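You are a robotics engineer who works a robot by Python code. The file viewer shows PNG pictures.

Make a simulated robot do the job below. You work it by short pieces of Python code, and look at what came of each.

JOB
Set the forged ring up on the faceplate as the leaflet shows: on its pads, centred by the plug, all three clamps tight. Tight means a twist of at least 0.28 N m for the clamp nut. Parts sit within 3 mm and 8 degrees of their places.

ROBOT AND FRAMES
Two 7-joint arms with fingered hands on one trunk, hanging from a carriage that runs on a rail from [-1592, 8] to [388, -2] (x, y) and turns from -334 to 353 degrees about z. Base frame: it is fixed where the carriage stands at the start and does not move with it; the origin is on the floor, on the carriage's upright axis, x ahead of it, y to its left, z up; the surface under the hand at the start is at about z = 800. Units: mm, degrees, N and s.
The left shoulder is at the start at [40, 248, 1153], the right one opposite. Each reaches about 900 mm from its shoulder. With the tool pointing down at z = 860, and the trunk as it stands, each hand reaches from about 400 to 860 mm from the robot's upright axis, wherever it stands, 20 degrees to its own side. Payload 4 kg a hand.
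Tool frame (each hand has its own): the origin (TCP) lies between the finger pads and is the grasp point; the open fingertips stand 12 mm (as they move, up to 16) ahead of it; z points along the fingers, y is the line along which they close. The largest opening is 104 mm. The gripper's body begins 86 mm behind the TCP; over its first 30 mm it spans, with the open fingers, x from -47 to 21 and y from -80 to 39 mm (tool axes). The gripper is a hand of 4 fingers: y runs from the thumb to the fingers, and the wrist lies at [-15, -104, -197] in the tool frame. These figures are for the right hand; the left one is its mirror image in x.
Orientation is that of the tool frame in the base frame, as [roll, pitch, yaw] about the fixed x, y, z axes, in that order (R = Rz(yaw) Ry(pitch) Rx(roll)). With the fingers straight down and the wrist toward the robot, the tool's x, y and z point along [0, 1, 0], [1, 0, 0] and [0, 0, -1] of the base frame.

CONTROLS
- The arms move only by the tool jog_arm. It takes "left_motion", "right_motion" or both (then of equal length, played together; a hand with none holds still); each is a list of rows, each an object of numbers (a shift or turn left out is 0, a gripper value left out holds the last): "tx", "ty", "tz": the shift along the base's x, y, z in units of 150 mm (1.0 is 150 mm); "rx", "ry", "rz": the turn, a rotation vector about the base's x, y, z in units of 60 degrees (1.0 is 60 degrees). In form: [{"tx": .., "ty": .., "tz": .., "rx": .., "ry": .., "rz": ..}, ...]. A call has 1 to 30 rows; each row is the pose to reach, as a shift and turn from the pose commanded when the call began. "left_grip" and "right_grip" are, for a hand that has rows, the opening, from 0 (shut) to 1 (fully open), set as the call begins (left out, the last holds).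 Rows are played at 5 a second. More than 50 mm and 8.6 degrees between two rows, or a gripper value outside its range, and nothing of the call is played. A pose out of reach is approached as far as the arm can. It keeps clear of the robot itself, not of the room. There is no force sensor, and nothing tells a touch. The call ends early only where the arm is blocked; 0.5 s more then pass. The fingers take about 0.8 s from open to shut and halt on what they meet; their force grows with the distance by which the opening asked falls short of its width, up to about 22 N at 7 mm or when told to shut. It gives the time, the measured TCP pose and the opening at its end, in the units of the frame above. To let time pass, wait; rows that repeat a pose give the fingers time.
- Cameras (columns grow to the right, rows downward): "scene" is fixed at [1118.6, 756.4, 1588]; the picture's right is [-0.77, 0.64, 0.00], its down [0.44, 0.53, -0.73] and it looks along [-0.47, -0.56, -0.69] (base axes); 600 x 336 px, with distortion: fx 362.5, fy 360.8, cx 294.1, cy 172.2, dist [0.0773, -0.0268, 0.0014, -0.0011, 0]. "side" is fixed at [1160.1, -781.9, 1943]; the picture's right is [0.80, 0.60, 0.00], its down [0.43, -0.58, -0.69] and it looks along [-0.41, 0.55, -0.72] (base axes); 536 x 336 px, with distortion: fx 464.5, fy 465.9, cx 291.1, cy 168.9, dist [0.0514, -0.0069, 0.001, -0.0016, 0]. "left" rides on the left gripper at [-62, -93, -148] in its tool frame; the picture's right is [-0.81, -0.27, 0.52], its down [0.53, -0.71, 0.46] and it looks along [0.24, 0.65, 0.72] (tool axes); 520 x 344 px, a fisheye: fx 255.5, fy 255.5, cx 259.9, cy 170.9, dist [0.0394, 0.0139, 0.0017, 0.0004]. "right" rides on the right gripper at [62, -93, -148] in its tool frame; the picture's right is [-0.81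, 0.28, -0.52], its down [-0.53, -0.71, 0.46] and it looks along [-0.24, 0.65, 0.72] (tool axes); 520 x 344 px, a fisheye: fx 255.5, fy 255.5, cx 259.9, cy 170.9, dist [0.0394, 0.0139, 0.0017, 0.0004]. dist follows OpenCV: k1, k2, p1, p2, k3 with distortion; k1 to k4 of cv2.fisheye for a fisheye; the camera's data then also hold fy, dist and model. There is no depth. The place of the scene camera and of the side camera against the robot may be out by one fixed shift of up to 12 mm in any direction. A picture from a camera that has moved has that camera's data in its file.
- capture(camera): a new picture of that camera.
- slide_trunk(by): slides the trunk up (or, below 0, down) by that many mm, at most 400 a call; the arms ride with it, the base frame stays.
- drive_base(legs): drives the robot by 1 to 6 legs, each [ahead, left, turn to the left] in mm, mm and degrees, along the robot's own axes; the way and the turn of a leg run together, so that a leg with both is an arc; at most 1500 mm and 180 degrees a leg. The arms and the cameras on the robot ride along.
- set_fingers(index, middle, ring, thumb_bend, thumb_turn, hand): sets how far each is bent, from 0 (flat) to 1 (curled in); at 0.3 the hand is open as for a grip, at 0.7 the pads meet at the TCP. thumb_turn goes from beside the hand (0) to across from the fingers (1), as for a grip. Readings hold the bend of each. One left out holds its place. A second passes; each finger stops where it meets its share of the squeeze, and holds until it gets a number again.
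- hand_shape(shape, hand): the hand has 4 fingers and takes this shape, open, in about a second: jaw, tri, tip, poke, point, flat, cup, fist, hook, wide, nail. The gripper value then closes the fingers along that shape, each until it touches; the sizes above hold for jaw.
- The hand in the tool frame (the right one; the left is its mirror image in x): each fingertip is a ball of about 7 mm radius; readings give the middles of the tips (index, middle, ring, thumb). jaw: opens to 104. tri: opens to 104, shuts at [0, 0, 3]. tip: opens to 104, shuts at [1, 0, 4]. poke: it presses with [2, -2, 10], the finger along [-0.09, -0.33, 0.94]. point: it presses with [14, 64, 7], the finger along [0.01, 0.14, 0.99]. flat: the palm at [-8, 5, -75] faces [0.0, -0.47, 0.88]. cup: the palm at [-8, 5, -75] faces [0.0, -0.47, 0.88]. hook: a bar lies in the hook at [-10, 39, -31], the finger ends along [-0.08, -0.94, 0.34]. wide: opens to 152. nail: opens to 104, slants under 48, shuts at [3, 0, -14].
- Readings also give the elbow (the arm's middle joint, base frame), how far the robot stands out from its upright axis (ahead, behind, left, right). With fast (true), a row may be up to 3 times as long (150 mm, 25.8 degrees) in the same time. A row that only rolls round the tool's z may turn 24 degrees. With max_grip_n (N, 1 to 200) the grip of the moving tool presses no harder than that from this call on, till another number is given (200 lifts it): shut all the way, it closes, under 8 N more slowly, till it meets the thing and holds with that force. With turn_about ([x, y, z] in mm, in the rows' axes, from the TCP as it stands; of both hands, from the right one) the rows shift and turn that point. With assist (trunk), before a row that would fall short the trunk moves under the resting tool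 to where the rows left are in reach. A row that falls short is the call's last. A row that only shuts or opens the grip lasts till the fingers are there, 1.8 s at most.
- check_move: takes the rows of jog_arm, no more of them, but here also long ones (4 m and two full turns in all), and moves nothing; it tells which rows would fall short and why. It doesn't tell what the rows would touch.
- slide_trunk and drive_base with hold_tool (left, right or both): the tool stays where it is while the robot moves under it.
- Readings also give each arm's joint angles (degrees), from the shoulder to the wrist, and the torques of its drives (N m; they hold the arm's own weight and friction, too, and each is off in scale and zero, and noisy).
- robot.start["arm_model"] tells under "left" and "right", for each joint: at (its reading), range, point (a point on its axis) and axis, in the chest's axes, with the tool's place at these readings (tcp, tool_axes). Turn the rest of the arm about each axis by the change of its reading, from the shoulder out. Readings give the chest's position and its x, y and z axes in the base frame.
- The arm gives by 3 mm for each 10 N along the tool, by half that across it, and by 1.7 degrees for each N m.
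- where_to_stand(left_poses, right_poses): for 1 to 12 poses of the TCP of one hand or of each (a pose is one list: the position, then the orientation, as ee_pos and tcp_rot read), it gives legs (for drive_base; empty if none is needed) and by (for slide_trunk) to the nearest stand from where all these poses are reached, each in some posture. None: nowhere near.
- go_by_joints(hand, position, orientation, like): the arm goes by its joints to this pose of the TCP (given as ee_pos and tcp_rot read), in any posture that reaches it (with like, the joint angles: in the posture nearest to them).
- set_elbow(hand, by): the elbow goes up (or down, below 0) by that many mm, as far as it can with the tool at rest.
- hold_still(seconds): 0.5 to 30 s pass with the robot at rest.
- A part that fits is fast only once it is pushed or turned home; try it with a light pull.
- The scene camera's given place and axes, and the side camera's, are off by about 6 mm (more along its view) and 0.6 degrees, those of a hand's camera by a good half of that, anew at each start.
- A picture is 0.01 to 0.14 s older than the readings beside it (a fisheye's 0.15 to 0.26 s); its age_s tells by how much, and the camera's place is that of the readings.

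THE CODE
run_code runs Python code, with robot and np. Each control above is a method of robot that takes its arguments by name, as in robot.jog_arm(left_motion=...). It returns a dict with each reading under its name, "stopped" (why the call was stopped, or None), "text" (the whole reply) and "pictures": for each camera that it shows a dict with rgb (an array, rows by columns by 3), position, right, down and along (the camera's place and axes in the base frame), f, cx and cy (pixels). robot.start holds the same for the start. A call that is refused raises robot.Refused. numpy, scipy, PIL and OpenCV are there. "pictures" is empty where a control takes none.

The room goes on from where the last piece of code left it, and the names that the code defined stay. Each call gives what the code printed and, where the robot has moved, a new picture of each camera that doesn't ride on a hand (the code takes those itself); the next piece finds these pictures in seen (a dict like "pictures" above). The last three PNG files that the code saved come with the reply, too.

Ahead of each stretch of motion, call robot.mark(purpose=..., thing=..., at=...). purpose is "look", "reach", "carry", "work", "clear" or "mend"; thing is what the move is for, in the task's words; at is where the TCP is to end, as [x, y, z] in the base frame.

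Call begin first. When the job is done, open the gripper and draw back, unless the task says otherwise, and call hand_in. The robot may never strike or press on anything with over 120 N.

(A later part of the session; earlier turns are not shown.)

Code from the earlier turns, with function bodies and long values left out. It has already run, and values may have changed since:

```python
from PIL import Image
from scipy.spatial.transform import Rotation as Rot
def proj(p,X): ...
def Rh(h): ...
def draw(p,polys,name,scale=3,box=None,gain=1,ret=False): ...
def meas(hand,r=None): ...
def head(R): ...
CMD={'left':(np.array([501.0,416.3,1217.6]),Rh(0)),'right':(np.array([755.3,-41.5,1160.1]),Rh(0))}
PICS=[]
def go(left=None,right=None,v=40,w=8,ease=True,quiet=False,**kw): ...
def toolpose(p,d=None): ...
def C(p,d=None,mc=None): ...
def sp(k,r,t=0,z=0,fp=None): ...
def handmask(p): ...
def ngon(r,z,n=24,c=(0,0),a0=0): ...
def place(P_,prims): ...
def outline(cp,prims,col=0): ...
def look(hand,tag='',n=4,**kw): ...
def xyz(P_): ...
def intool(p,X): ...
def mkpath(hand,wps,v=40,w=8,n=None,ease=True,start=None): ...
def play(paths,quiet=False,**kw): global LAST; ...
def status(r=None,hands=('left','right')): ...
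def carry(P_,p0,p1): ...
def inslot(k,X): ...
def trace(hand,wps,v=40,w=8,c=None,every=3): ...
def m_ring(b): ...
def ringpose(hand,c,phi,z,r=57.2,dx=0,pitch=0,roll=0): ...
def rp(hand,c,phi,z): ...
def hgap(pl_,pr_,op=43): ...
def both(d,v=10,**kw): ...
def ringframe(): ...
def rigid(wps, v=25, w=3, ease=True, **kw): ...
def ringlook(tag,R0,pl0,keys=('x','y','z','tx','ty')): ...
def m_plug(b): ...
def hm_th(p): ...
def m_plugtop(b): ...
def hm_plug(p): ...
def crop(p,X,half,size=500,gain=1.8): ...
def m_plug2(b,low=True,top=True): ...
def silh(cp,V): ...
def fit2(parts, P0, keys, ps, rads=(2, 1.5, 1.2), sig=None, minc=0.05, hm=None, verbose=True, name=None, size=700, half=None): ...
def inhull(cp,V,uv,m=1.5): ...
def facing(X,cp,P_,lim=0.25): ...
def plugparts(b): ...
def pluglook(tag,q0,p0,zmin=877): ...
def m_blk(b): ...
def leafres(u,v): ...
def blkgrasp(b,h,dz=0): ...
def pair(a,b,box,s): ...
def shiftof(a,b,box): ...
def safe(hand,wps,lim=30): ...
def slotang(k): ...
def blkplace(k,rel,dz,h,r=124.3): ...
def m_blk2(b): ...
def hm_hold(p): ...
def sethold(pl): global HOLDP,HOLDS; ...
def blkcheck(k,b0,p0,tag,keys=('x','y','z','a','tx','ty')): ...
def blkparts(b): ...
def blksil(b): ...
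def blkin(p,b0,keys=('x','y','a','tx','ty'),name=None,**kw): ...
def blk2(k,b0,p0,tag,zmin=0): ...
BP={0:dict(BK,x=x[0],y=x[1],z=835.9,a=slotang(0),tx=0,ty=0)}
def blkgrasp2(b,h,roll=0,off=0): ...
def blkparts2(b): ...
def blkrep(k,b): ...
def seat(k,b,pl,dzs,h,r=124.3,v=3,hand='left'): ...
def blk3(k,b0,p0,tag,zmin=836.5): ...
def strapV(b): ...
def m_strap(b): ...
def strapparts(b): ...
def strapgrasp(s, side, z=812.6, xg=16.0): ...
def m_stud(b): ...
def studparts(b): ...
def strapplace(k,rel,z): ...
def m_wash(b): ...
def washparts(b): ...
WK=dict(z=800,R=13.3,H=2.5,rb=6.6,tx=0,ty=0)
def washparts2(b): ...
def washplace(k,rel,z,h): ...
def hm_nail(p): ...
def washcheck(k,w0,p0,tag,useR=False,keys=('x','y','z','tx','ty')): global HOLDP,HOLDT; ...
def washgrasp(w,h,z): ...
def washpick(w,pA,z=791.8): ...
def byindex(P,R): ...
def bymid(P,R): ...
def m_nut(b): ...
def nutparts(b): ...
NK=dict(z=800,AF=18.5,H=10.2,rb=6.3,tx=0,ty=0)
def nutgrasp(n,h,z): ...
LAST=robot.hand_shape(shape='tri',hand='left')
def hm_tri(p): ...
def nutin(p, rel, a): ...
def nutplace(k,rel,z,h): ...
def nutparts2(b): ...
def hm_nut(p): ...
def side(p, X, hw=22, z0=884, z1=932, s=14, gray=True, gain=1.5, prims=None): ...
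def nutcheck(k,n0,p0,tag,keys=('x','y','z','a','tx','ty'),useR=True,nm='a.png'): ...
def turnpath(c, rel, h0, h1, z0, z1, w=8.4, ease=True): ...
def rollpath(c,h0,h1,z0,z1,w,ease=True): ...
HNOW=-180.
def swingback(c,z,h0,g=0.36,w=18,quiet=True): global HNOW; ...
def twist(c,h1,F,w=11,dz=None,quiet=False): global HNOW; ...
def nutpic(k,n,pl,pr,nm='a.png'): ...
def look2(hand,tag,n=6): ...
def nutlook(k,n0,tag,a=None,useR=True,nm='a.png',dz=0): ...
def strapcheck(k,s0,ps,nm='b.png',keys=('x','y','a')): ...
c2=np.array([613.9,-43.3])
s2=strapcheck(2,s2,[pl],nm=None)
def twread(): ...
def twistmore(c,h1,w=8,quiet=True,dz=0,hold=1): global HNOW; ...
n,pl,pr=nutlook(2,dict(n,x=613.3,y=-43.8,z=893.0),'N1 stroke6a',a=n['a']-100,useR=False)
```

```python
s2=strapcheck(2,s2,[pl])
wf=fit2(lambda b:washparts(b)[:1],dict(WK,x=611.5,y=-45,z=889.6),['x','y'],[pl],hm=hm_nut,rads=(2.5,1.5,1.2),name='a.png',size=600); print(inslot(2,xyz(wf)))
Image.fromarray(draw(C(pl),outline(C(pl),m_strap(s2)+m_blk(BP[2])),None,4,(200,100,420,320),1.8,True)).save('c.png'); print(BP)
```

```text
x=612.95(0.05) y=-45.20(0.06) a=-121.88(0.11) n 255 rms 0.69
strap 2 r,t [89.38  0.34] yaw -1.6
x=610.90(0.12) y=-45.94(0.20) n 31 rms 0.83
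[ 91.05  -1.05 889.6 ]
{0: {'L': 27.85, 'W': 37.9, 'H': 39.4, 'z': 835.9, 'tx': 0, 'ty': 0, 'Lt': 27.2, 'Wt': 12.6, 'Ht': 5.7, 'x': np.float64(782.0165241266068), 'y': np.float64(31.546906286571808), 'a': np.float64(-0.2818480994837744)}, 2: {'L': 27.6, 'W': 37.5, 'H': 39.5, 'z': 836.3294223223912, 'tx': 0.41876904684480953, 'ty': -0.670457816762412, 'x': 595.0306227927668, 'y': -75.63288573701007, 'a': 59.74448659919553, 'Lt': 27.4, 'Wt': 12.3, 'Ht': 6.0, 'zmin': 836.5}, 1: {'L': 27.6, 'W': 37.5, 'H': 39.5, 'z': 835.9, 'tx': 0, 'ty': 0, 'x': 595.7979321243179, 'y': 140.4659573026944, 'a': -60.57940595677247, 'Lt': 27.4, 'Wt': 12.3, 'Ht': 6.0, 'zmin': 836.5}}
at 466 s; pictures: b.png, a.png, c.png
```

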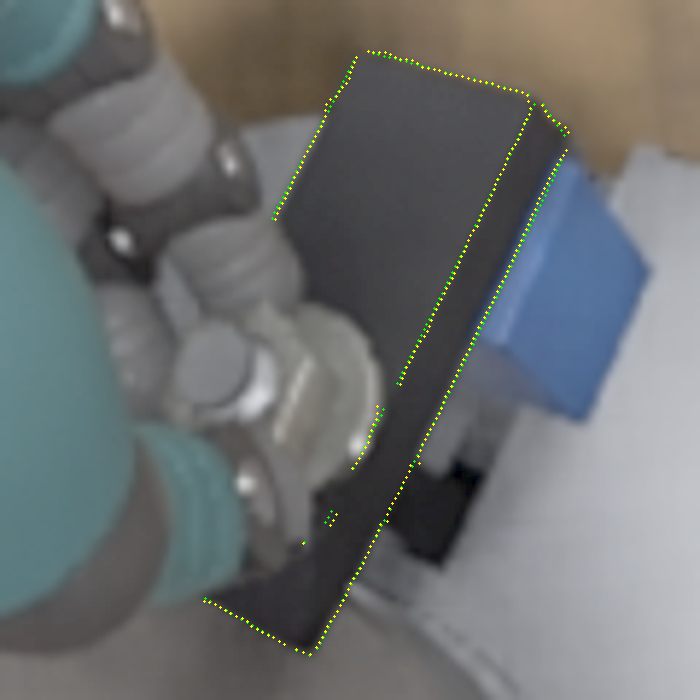

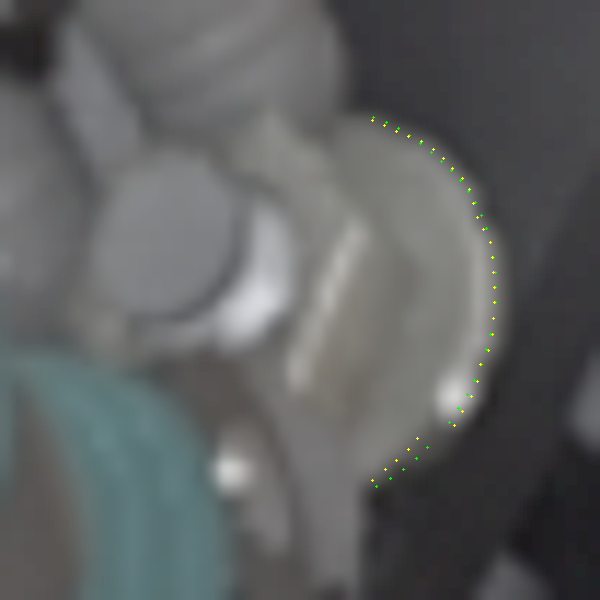

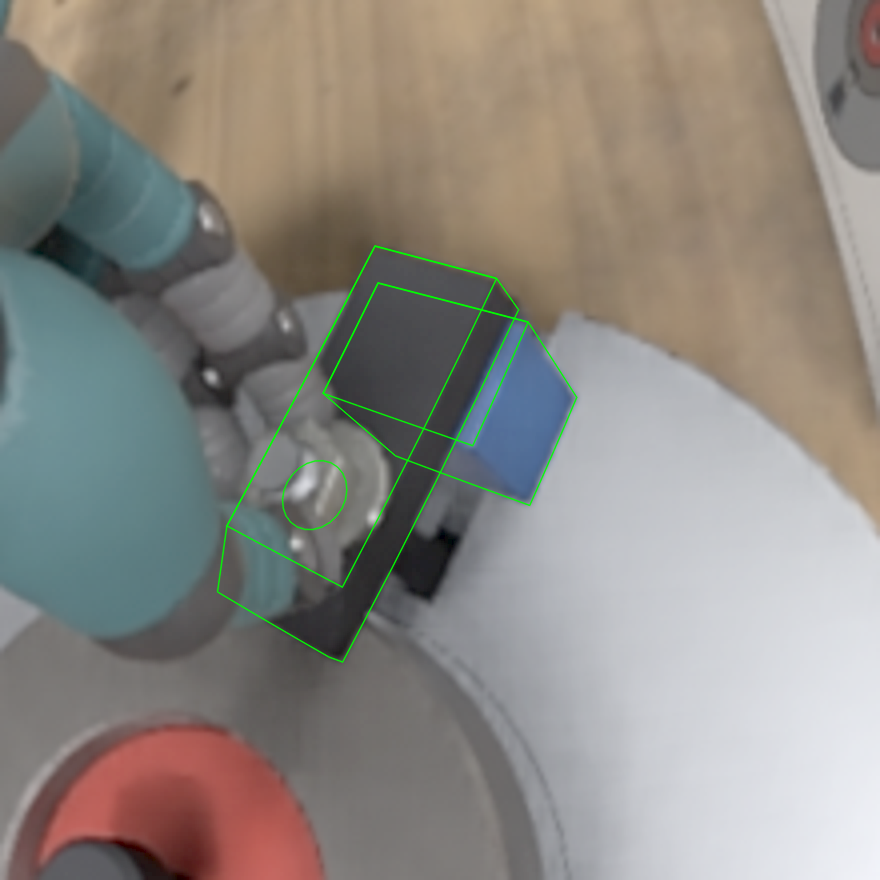

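```python
import types
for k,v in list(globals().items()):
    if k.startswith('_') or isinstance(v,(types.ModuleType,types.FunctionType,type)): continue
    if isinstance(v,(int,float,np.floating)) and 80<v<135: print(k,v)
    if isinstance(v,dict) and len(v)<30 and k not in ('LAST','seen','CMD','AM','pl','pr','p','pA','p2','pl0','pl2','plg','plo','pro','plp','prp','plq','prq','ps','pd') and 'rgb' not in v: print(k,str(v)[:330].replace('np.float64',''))
import glob; print(glob.glob('*.png'))
```

```text
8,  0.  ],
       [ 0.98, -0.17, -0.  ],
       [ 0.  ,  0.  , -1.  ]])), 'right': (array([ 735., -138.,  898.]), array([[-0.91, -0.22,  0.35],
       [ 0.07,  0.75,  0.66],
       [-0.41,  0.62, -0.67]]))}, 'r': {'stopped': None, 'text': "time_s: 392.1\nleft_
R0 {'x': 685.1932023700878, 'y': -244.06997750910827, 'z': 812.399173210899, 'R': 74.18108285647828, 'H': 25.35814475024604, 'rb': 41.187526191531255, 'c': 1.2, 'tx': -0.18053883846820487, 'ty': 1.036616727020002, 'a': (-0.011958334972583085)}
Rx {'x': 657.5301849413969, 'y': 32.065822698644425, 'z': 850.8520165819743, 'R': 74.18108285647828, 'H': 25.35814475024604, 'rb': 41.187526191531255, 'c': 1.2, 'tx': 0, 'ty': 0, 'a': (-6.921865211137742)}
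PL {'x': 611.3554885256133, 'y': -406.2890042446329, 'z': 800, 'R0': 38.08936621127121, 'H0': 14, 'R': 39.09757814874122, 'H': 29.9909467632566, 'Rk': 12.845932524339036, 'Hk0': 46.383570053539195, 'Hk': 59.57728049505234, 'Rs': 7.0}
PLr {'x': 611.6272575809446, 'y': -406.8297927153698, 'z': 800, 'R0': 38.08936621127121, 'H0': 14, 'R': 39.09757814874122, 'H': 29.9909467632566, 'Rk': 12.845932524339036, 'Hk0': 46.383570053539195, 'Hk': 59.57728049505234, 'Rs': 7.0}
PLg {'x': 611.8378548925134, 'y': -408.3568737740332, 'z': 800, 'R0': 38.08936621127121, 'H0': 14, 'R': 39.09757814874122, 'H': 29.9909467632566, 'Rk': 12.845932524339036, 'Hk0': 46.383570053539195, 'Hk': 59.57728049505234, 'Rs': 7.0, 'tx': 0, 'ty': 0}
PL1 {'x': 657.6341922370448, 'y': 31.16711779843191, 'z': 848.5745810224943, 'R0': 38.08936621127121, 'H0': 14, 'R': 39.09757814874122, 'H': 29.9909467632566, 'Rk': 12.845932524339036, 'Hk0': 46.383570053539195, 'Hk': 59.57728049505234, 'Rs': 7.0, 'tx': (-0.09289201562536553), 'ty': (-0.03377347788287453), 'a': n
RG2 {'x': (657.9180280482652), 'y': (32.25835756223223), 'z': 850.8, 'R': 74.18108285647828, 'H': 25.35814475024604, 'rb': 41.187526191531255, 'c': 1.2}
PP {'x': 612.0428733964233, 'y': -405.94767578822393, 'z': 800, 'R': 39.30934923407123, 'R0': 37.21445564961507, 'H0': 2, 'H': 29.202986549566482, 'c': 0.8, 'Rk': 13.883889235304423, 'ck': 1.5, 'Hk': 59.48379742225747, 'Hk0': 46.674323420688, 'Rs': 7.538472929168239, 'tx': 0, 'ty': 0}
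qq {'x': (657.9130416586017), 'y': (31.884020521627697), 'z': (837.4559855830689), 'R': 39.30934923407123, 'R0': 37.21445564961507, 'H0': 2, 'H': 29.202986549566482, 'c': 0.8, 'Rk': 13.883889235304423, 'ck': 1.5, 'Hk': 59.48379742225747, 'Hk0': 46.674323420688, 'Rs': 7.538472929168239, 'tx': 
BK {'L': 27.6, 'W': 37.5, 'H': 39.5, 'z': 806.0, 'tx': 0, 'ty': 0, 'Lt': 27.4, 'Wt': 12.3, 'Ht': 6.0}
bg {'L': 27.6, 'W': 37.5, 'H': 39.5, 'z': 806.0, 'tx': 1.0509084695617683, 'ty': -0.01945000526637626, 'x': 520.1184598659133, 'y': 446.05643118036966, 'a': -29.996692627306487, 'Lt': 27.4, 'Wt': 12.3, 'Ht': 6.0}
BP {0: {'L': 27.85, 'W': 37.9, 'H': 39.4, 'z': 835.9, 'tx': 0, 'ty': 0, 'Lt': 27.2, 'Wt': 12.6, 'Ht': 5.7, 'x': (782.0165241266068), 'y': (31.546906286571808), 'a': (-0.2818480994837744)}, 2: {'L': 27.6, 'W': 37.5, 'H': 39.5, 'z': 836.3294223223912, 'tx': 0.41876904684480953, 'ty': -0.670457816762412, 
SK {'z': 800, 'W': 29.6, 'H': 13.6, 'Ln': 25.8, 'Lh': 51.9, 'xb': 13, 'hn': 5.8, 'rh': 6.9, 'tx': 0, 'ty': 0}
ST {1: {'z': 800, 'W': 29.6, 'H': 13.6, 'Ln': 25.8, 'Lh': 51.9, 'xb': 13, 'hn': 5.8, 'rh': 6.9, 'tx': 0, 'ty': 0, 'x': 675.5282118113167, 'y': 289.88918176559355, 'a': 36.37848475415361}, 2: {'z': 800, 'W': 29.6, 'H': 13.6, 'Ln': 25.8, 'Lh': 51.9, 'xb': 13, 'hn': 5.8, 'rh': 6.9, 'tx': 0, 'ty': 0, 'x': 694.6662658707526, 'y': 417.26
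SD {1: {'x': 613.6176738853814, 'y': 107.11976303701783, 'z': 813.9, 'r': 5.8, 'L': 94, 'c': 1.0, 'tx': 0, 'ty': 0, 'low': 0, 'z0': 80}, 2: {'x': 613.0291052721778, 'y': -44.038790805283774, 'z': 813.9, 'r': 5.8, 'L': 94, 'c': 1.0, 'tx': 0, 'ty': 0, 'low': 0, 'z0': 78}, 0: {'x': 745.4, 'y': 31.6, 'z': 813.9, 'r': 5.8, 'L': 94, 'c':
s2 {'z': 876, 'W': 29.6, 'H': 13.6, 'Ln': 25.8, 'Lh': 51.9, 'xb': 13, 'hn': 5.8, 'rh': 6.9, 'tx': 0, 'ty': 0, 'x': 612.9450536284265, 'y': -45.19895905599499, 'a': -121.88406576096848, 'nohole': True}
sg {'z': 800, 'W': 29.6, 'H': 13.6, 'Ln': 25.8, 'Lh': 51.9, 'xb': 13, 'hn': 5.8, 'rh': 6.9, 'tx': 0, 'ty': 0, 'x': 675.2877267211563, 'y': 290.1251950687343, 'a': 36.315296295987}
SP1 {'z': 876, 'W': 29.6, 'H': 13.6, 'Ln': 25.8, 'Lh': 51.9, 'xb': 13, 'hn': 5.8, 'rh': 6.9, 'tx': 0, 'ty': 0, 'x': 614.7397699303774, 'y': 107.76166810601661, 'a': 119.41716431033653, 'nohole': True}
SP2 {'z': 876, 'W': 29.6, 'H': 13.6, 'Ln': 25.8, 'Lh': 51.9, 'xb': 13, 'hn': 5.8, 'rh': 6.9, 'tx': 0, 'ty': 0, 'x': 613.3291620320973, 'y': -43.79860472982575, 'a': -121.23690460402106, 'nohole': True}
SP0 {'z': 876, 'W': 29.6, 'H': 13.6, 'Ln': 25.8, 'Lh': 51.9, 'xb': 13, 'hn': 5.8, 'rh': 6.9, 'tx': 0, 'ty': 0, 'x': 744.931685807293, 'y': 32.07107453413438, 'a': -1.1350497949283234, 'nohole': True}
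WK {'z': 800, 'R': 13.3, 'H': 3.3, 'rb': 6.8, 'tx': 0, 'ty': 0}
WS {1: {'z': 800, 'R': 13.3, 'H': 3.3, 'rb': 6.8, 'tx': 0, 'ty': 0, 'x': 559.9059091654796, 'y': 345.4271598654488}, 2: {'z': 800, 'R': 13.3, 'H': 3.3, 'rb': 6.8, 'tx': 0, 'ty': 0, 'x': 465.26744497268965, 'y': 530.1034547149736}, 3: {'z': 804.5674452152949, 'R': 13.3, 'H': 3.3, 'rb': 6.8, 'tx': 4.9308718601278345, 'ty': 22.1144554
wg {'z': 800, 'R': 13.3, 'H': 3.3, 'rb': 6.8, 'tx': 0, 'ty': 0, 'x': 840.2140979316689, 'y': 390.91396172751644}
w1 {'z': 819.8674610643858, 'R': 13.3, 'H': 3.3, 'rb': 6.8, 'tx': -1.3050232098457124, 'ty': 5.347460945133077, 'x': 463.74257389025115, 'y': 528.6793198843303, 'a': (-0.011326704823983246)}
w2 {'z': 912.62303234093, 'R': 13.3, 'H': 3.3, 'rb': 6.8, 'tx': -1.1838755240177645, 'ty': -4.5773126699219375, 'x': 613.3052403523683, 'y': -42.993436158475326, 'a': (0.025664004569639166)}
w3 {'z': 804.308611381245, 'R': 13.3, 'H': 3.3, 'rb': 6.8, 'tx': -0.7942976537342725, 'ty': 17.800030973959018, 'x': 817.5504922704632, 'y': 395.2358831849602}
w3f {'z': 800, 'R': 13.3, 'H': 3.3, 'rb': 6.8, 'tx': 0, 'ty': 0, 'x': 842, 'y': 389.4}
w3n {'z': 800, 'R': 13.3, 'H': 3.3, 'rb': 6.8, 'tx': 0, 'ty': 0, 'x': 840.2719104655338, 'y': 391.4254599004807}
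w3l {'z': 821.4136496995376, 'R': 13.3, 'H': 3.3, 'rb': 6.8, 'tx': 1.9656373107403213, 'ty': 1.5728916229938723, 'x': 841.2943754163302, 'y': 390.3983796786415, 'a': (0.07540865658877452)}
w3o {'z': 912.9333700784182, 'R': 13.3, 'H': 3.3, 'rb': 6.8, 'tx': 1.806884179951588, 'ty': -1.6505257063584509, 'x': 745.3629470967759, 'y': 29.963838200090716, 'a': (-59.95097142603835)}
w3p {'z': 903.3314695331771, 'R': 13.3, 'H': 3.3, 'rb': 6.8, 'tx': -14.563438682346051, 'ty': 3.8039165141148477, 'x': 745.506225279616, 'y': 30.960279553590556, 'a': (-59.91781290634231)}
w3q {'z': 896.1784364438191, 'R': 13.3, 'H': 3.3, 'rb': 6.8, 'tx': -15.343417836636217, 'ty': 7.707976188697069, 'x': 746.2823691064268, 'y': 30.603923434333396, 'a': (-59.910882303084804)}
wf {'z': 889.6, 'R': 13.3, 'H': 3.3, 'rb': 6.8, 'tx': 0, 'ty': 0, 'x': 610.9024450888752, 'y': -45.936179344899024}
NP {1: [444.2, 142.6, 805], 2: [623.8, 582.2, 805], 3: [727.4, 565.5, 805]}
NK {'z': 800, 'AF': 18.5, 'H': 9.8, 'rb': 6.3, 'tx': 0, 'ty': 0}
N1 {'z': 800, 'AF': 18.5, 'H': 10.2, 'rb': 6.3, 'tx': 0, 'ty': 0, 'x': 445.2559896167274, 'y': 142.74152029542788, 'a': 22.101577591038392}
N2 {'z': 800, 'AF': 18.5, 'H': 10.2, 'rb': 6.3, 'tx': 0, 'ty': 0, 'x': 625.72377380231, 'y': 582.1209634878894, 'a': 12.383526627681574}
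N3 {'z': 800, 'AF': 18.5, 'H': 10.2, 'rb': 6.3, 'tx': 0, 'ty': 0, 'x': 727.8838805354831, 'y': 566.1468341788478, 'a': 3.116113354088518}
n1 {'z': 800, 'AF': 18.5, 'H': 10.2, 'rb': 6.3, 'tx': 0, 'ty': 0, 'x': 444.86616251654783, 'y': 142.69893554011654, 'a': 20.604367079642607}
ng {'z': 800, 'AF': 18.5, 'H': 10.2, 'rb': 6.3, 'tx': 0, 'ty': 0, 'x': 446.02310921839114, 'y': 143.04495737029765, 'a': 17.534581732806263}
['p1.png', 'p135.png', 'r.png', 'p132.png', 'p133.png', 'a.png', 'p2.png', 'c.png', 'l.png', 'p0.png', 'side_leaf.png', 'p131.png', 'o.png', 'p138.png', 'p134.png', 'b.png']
at 466 s; pictures: none, as the robot has not moved
```

```python
names=[k for k,v in globals().items() if isinstance(v,(int,float,np.floating)) and 80<v<135]; print([(k,globals()[k]) for k in names])
for f in ['p131.png','p132.png','p133.png','p134.png','p135.png','p138.png','side_leaf.png','l.png','r.png','o.png']: print(f,Image.open(f).size)
print([(p['id'],p['cam'][0],p['tag']) for p in PICS if 'leaf' in p['tag'].lower()])
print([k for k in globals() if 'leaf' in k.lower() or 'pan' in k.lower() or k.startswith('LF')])
```

```text
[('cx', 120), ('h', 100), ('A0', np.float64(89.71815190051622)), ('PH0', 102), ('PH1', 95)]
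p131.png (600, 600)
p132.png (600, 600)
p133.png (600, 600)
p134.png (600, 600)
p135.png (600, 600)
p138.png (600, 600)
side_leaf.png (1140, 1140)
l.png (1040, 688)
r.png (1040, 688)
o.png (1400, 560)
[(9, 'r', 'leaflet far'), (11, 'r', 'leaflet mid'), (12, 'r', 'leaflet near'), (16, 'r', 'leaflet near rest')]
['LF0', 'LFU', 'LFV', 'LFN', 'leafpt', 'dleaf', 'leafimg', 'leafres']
at 466 s; pictures: none, as the robot has not moved
```

```python
Image.fromarray(np.hstack([np.array(Image.open(f).convert('RGB')) for f in ('p131.png','p135.png')])).save('a.png')
Image.fromarray(draw(C(PICS[16]),[],None,3,(0,0,520,344),1.0,True)).save('b.png')
```

```text
at 466 s; pictures: a.png, b.png
```

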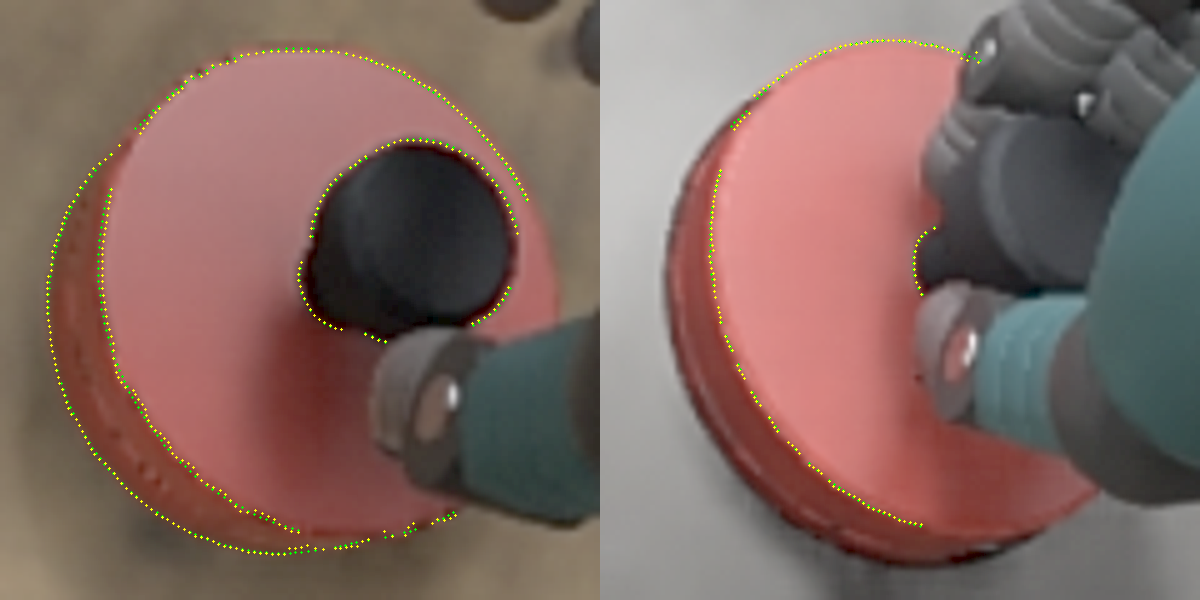

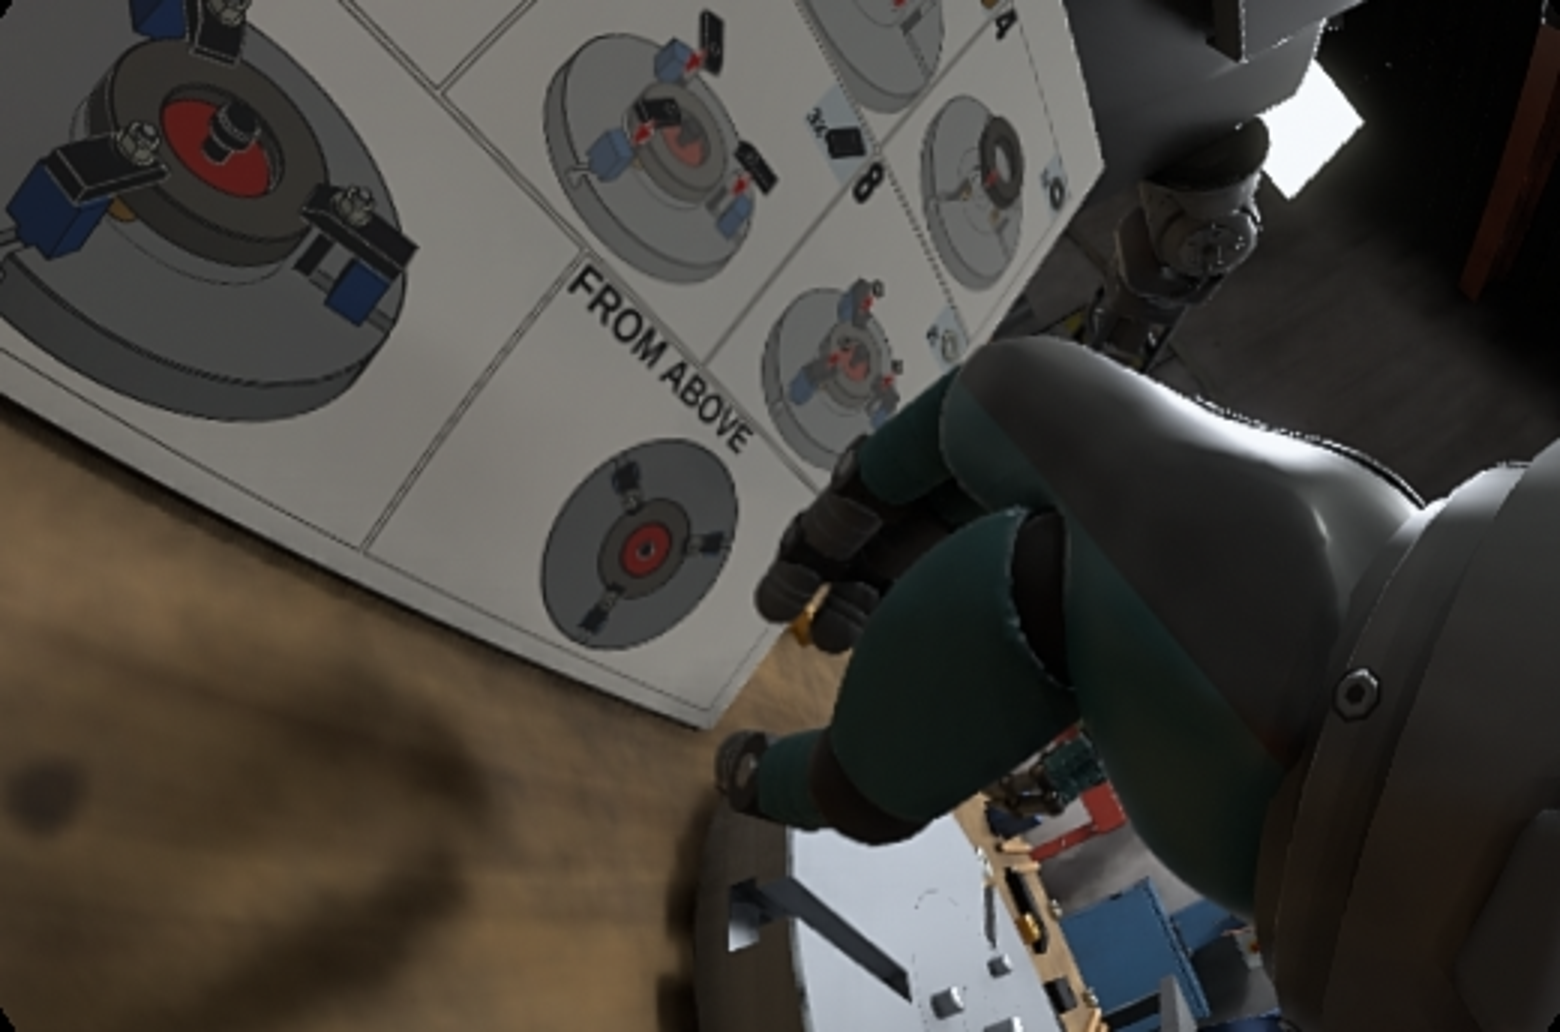

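```python
def topparts(b): return [(place(b,[(ngon(b['r'],0,32),0)])[0][0],'loop',None,None)]
def studtop(p,x,y,z=908,nm='a.png',keys=('x','y')):
    t=fit2(topparts,dict(x=x,y=y,z=z,r=4.9),list(keys),[p],hm=hm_th,rads=(3,2,1.5,1.2),name=nm,size=500,half=22,minc=0.03)
    return t
t=studtop(pl,611,-45.3,keys=('x','y','r')); print(intool(pl,xyz(t)),inslot(2,xyz(t)))
t0=studtop(PICS[236],745.4,31.6,nm='b.png',keys=('x','y','r'))
n=fit2(nutparts2,dict(n,x=611.3,y=-45.2,z=893,a=-70+47),['x','y','a'],[pl],hm=hm_nut,rads=(2,1.5,1.2),name='c.png',size=500,half=28); print(intool(pl,xyz(n)),inslot(2,xyz(n)))
```

```text
x=611.51(0.12) y=-45.33(0.12) r=4.94(0.09) n 30 rms 0.51
[-3.78  1.22 -4.3 ] [ 90.22  -0.83 908.  ]
x=744.42(0.14) y=30.95(0.29) r=5.53(0.17) n 18 rms 0.64
x=611.90(0.12) y=-44.76(0.21) a=-18.50(2.41) n 43 rms 1.06
[-3.25  0.75 10.7 ] [ 89.53  -0.78 893.  ]
at 466 s; pictures: a.png, b.png, c.png
```

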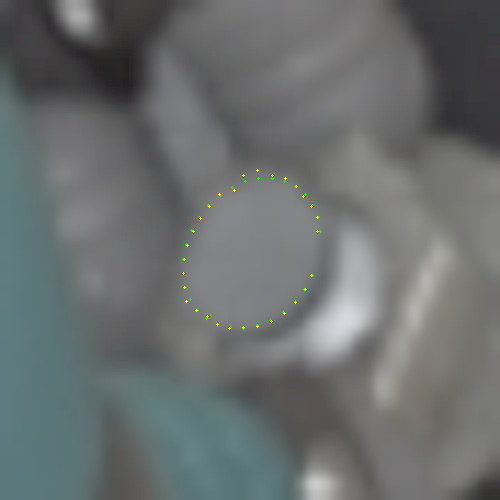

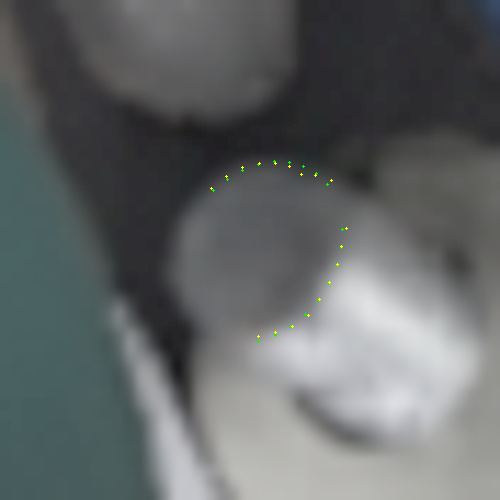

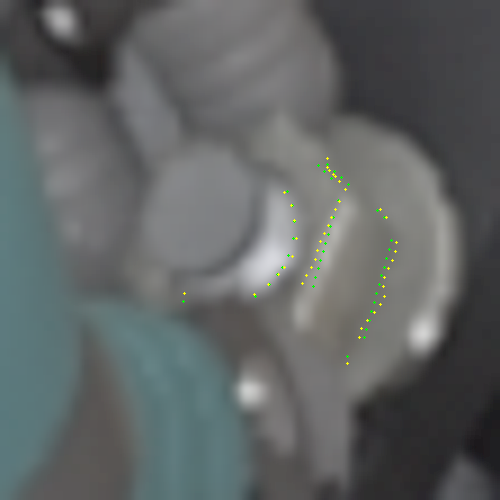

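```python
def twistrel(rel,shift,h1,w=6,dz=0,hold=1):
    global HNOW
    X,R=CMD['left']; r3=np.array([rel[0],rel[1],0]); c=X+R@r3
    n_=max(0,int(np.ceil(abs(h1-HNOW)/w-1.25))); wt=np.r_[[0.5],np.ones(n_),[0.55,0.2,0.0],[0.0]*hold]; t=np.cumsum(wt)/wt.sum(); P=[]
    for s in t:
        Rs=Rh(HNOW+(h1-HNOW)*s); P.append((c+np.array([shift[0],shift[1],0])*min(1,s*1.6)+[0,0,dz*s]-Rs@r3,Rs))
    play({'left':P},True,fast=w>8.4); HNOW=h1; twread()
def tlook(k,tag,tprev,pprev,aprev):
    pl=look2('left',tag); sethold(pl)
    t0=carry(dict(tprev,a=aprev),pprev,pl)
    t=studtop(pl,t0['x'],t0['y'],z=tprev['z'],nm=None)
    nn=fit2(nutparts2,dict(NK,x=t['x'],y=t['y'],z=892.9,a=t0['a']),['x','y','a'],[pl],hm=hm_nut,rads=(2,1.5,1.2),sig=dict(x=0.3,y=0.3,a=15),verbose=False)
    print('stud r,t',inslot(k,xyz(t))[:2],'in tool',intool(pl,xyz(t))[:2],'nut a %.1f'%nn['a'],'a-h %.1f'%((nn['a']-head(toolpose(pl)[1]))%60))
    cp=C(pl); c=np.round(proj(cp,np.array([[t['x'],t['y'],900]]))[0]).astype(int); box=(c[0]-36,c[1]-36,c[0]+36,c[1]+36)
    Image.fromarray(np.hstack([draw(cp,outline(cp,m_nut(nn))+[topparts(t)[0][0]],None,9,box,1.7,True),draw(cp,[],None,9,box,1.7,True)])).save('a.png')
    return t,pl,nn['a']
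d=sp(2,87.0,0,908)-xyz(t); print(d)
twistrel([-3.6,1.0],d,-110)
t,pl,an=tlook(2,'N1 stroke6b',t,pl,-70+50)
s2=strapcheck(2,dict(s2,x=s2['x']+0.6,y=s2['y']+1.0),[pl],nm=None)
```

```text
[2.34 2.36 0.  ]
h -110 herr -0.10 tq [18.18, -0.2, 7.71, 2.0, 0.02, -0.19, 0.26] tips [[-7.8, 14.5, 4.2], [8.0, 7.9, 3.7], [-1.1, -11.7, 3.1]] open 8.1
pic 272 tex 135 edges 55 rms 0.61 tool [616.15 -44.09 903.71] -cmd [-0.77 -0.69 -0.59] sd [0.06 0.06 0.04] rot [-0.19 -0.09  0.3 ]
x=611.12(0.12) y=-43.78(0.15) n 26 rms 0.70
stud r,t [89.07 -1.95] in tool [-4.84  1.41] nut a -57.0 a-h 52.7
x=612.03(0.05) y=-44.94(0.06) a=-120.76(0.11) n 220 rms 0.61
strap 2 r,t [89.62 -0.58] yaw -0.5
at 468 s; pictures: scene, side, a.png
```

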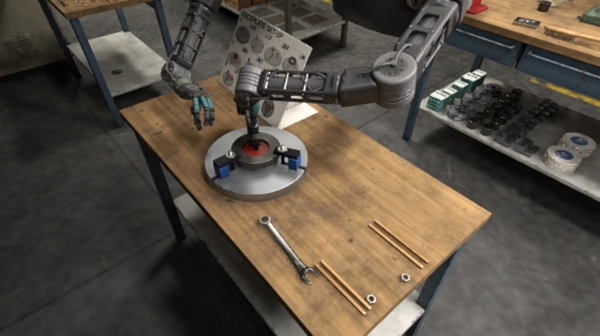

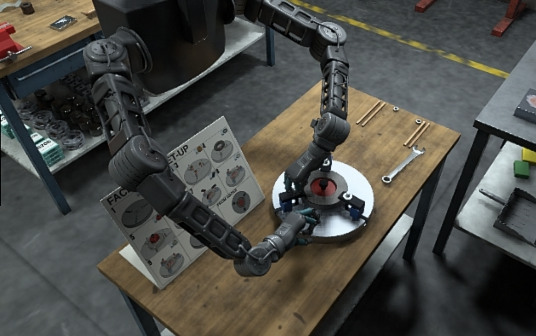

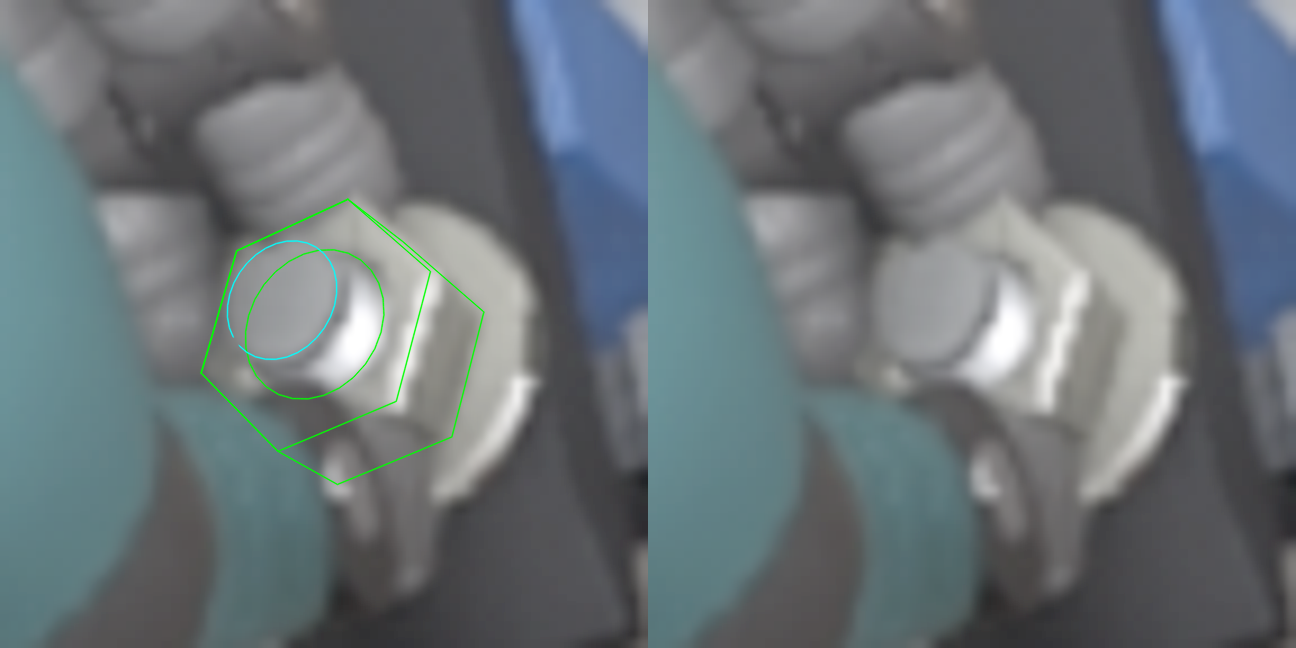

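```python
X,R=CMD['left']; d=sp(2,86.2,-0.8,908)-xyz(t); print(d)
robot.mark(purpose='mend',thing='first clamp: nudge it back to its place',at=[float(v) for v in X+d])
go(left=[(X+d,R,1.5)])
t,pl,an=tlook(2,'N1 pushed in',t,pl,an)
s2=strapcheck(2,dict(s2,x=s2['x']+0.6,y=s2['y']+1.0),[pl],nm='b.png')
```

```text
[2.44 1.9  0.  ]
t 469.4 left [616.8 -43.  903.8] h -110.2 open 8.4 err [-2.57 -1.5  -0.5 ] [-0.44 -0.05 -0.2 ] 
     q [69.3, 19.9, -85.8, 77.0, 104.6, -62.3, -63.2] elb [457.2, 331.6, 1152.6] chest [119.8, -1.8, 1263.0] 
     tips [[-7.8, 14.5, 4.2], [9.1, 7.6, 2.8], [25.0, -4.0, -66.0], [-0.7, -12.2, 3.0]] turn [110.0, -220.0]
pic 273 tex 134 edges 56 rms 0.57 tool [617.38 -42.91 903.65] -cmd [-1.98 -1.4  -0.65] sd [0.06 0.06 0.04] rot [-0.43  0.07 -0.29]
x=613.26(0.14) y=-43.14(0.17) n 26 rms 0.89
stud r,t [87.44 -0.42] in tool [-3.77  1.68] nut a -57.4 a-h 52.8
x=612.73(0.05) y=-44.36(0.06) a=-121.16(0.11) n 230 rms 0.67
strap 2 r,t [88.77 -0.27] yaw -0.9
at 469 s; pictures: scene, side, a.png, b.png
```

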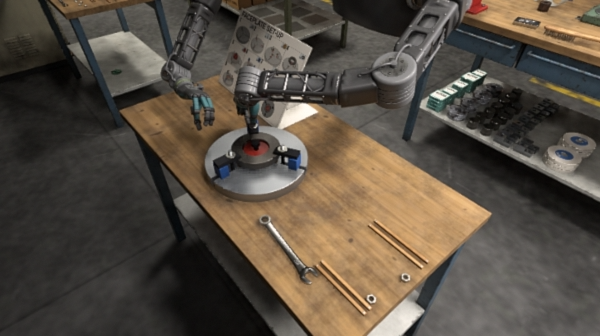

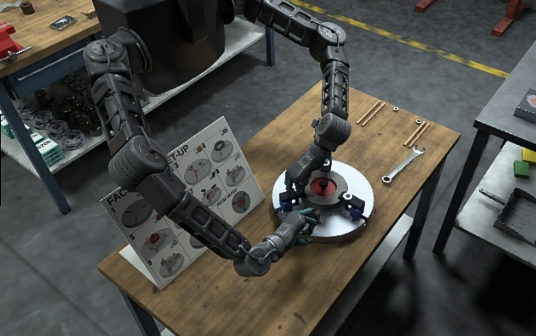

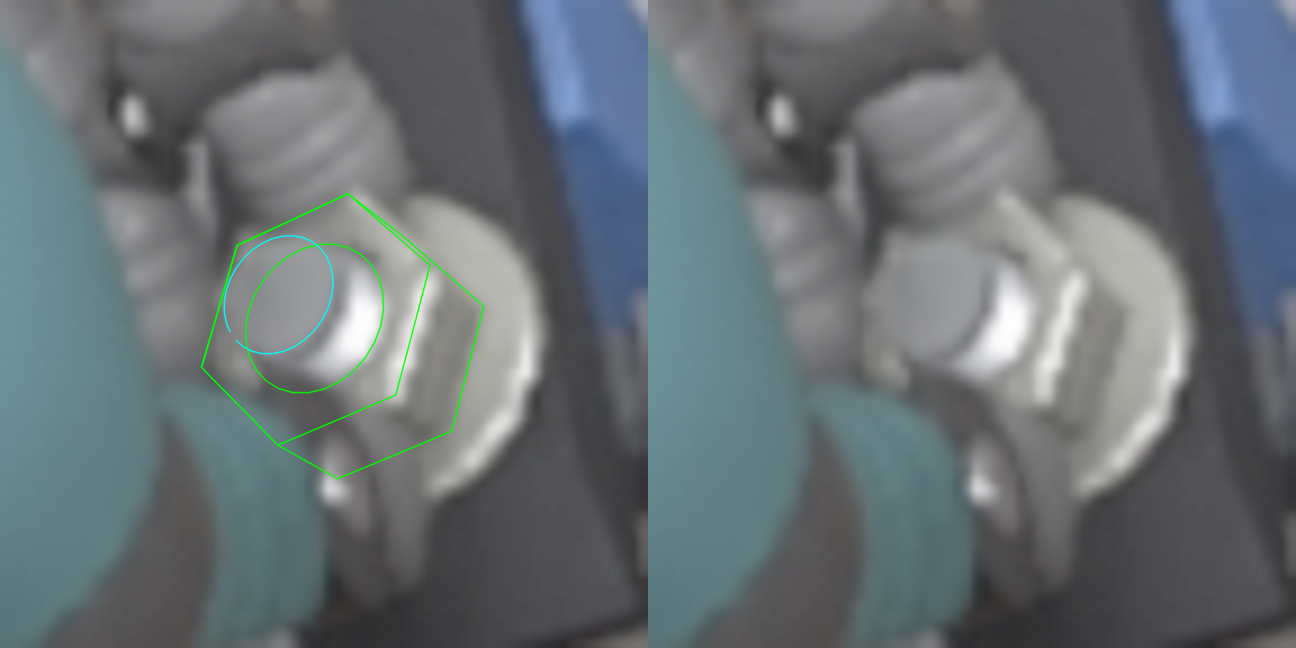

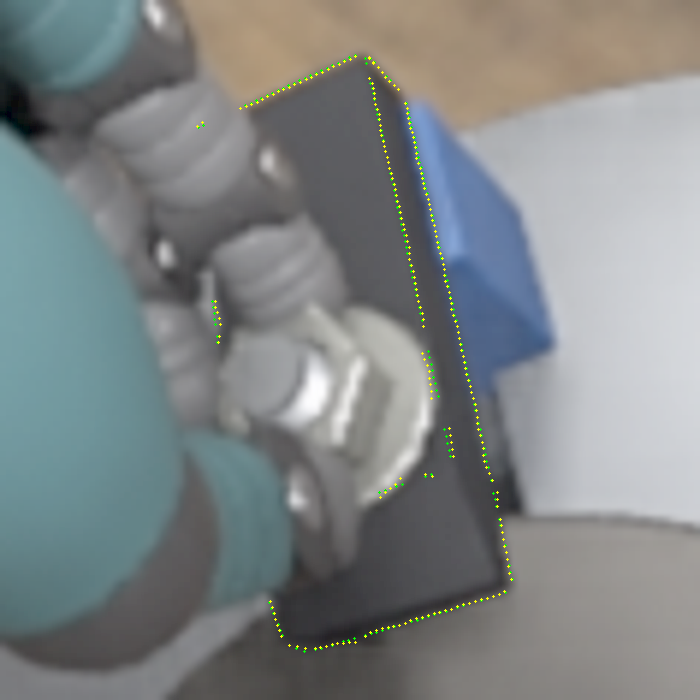

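```python
robot.mark(purpose='work',thing='first clamp nut: tighten it',at=[613.9,-43.3,904.0])
twistrel([-4.0,1.3],[-1.2,-0.8],-145)
t,pl,an=tlook(2,'N1 stroke6c',t,pl,an)
s2=strapcheck(2,s2,[pl],nm=None)
pr=look('right','N1 6c',n=8,verbose=False); Image.fromarray(side(pr,[613.3,-43.7],z0=880,z1=920,gray=False)).save('b.png')
```

```text
h -145 herr 0.00 tq [20.88, -0.68, 6.82, 1.34, 0.36, -0.64, 0.42] tips [[-8.7, 15.8, 3.8], [9.8, -0.2, -0.8], [0.7, -10.0, 2.3]] open 8.4
pic 274 tex 138 edges 62 rms 0.50 tool [616.5  -44.35 903.8 ] -cmd [-0.82  0.34 -0.5 ] sd [0.1  0.14 0.15] rot [-0.06 -0.14 -0.02]
x=611.80(0.15) y=-43.39(0.15) n 29 rms 0.90
stud r,t [88.4  -1.55] in tool [-3.47  3.3 ] nut a -104.1 a-h 40.9
x=612.39(0.08) y=-44.12(0.07) a=-121.96(0.26) n 121 rms 0.77
strap 2 r,t [88.73 -0.68] yaw -1.7
Traceback (most recent call last):
  File "code245", line 5, in <module>
    pr=look('right','N1 6c',n=8,verbose=False); Image.fromarray(side(pr,[613.3,-43.7],z0=880,z1=920,gray=False)).save('b.png')
                                                                ~~~~^^^^^^^^^^^^^^^^^^^^^^^^^^^^^^^^^^^^^^^^^^^
  File "code223", line 11, in side
    r=int((z1-z)*s); im[r,::10]=(0,255,0); cv2.putText(im,str(z),(2,r-2),0,0.4,(255,255,0),1)
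                     ~~^^^^^^^^
IndexError: index 560 is out of bounds for axis 0 with size 560
at 472 s; pictures: scene, side, a.png
```

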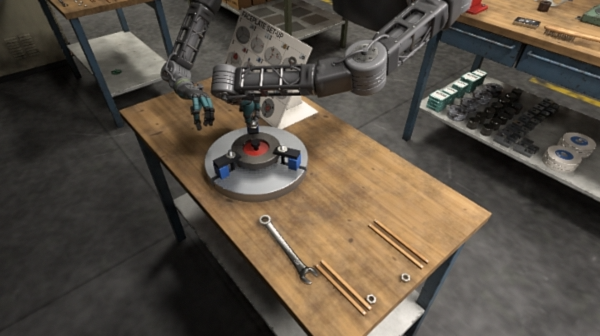

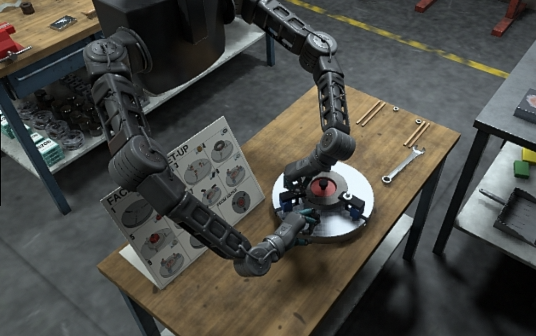

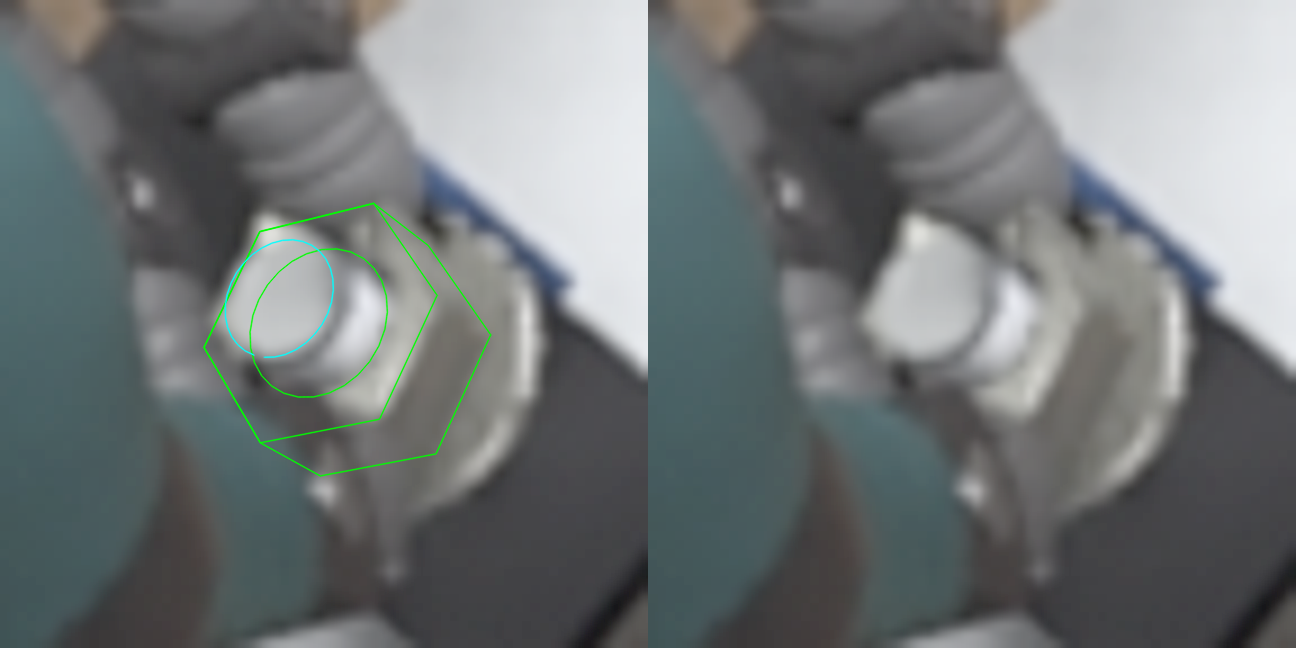

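```python
X,R=CMD['left']; c2=sp(2,87.8,0,0)[:2]; print(c2)
robot.mark(purpose='work',thing='first clamp nut: regrip across its flats',at=[float(c2[0]),float(c2[1]),904.0])
P=[(X,R)]+mkpath('left',[(np.array([c2[0]+1.5,c2[1]-0.5,914]),Rh(-135)),(np.array([c2[0],c2[1],926]),Rh(-80)),(np.array([c2[0],c2[1],926]),Rh(16))],v=12,w=20)
play({'left':P},left_grip=0.38,fast=True); HNOW=16.
LAST=robot.hand_shape(shape='tip',hand='left'); status(hands=['left'])
pl=look2('left','N1 tip over'); pr=look('right','N1 tip over',n=8,verbose=False); sethold(pl)
n=fit2(nutparts2,dict(NK,x=612.8,y=-44,z=892.9,a=16),['x','y','z','a'],[pl,pr],hm=lambda p:hm_th(p) if p['cam']=='left' else handmask(p),rads=(2.5,1.5,1.2),sig=dict(z=0.7)); print(inslot(2,xyz(n)))
nutpic(2,n,pl,pr)
s2=strapcheck(2,s2,[pl],nm=None)
```

```text
[613.44 -43.66]
t 476.8 left [613.3 -43.7 926.4] h 15.8 open 39.8 err [-0.14 -0.04  0.4 ] [-0.07 -0.12 -0.2 ] 
     q [65.3, 13.1, -87.3, 99.7, 29.1, -97.8, 98.8] elb [454.9, 293.2, 1127.3] chest [119.6, 0.1, 1262.4] 
     tips [[-9.5, 27.3, 3.8], [8.8, 26.6, 4.0], [24.6, -6.9, -56.1], [-0.3, -27.8, 3.4]] turn [240.0, -90.0]
t 477.7 left [613.2 -43.7 926.4] h 15.8 open 97.0 err [-0.24 -0.04  0.4 ] [-0.07 -0.12 -0.2 ] 
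     q [65.3, 13.1, -87.3, 99.8, 29.1, -97.8, 98.8] elb [454.9, 293.2, 1127.3] chest [119.7, 0.1, 1262.4] 
     tips [[0.2, 57.0, 2.7], [9.3, -4.6, -43.5], [24.6, -6.9, -56.1], [0.3, -59.6, 2.2]] turn None
pic 276 tex 90 edges 68 rms 0.75 tool [613.81 -43.65 925.5 ] -cmd [ 0.37  0.01 -0.5 ] sd [0.11 0.1  0.08] rot [-0.06 -0.21 -0.2 ]
x=613.12(0.07) y=-44.16(0.09) z=893.19(0.12) a=12.43(0.92) n 181 rms 0.81
[ 88.39  -0.03 893.19]
x=612.55(0.05) y=-43.76(0.05) a=-121.30(0.11) n 265 rms 0.72
strap 2 r,t [88.34 -0.72] yaw -1.0
at 485 s; pictures: scene, side, a.png
```

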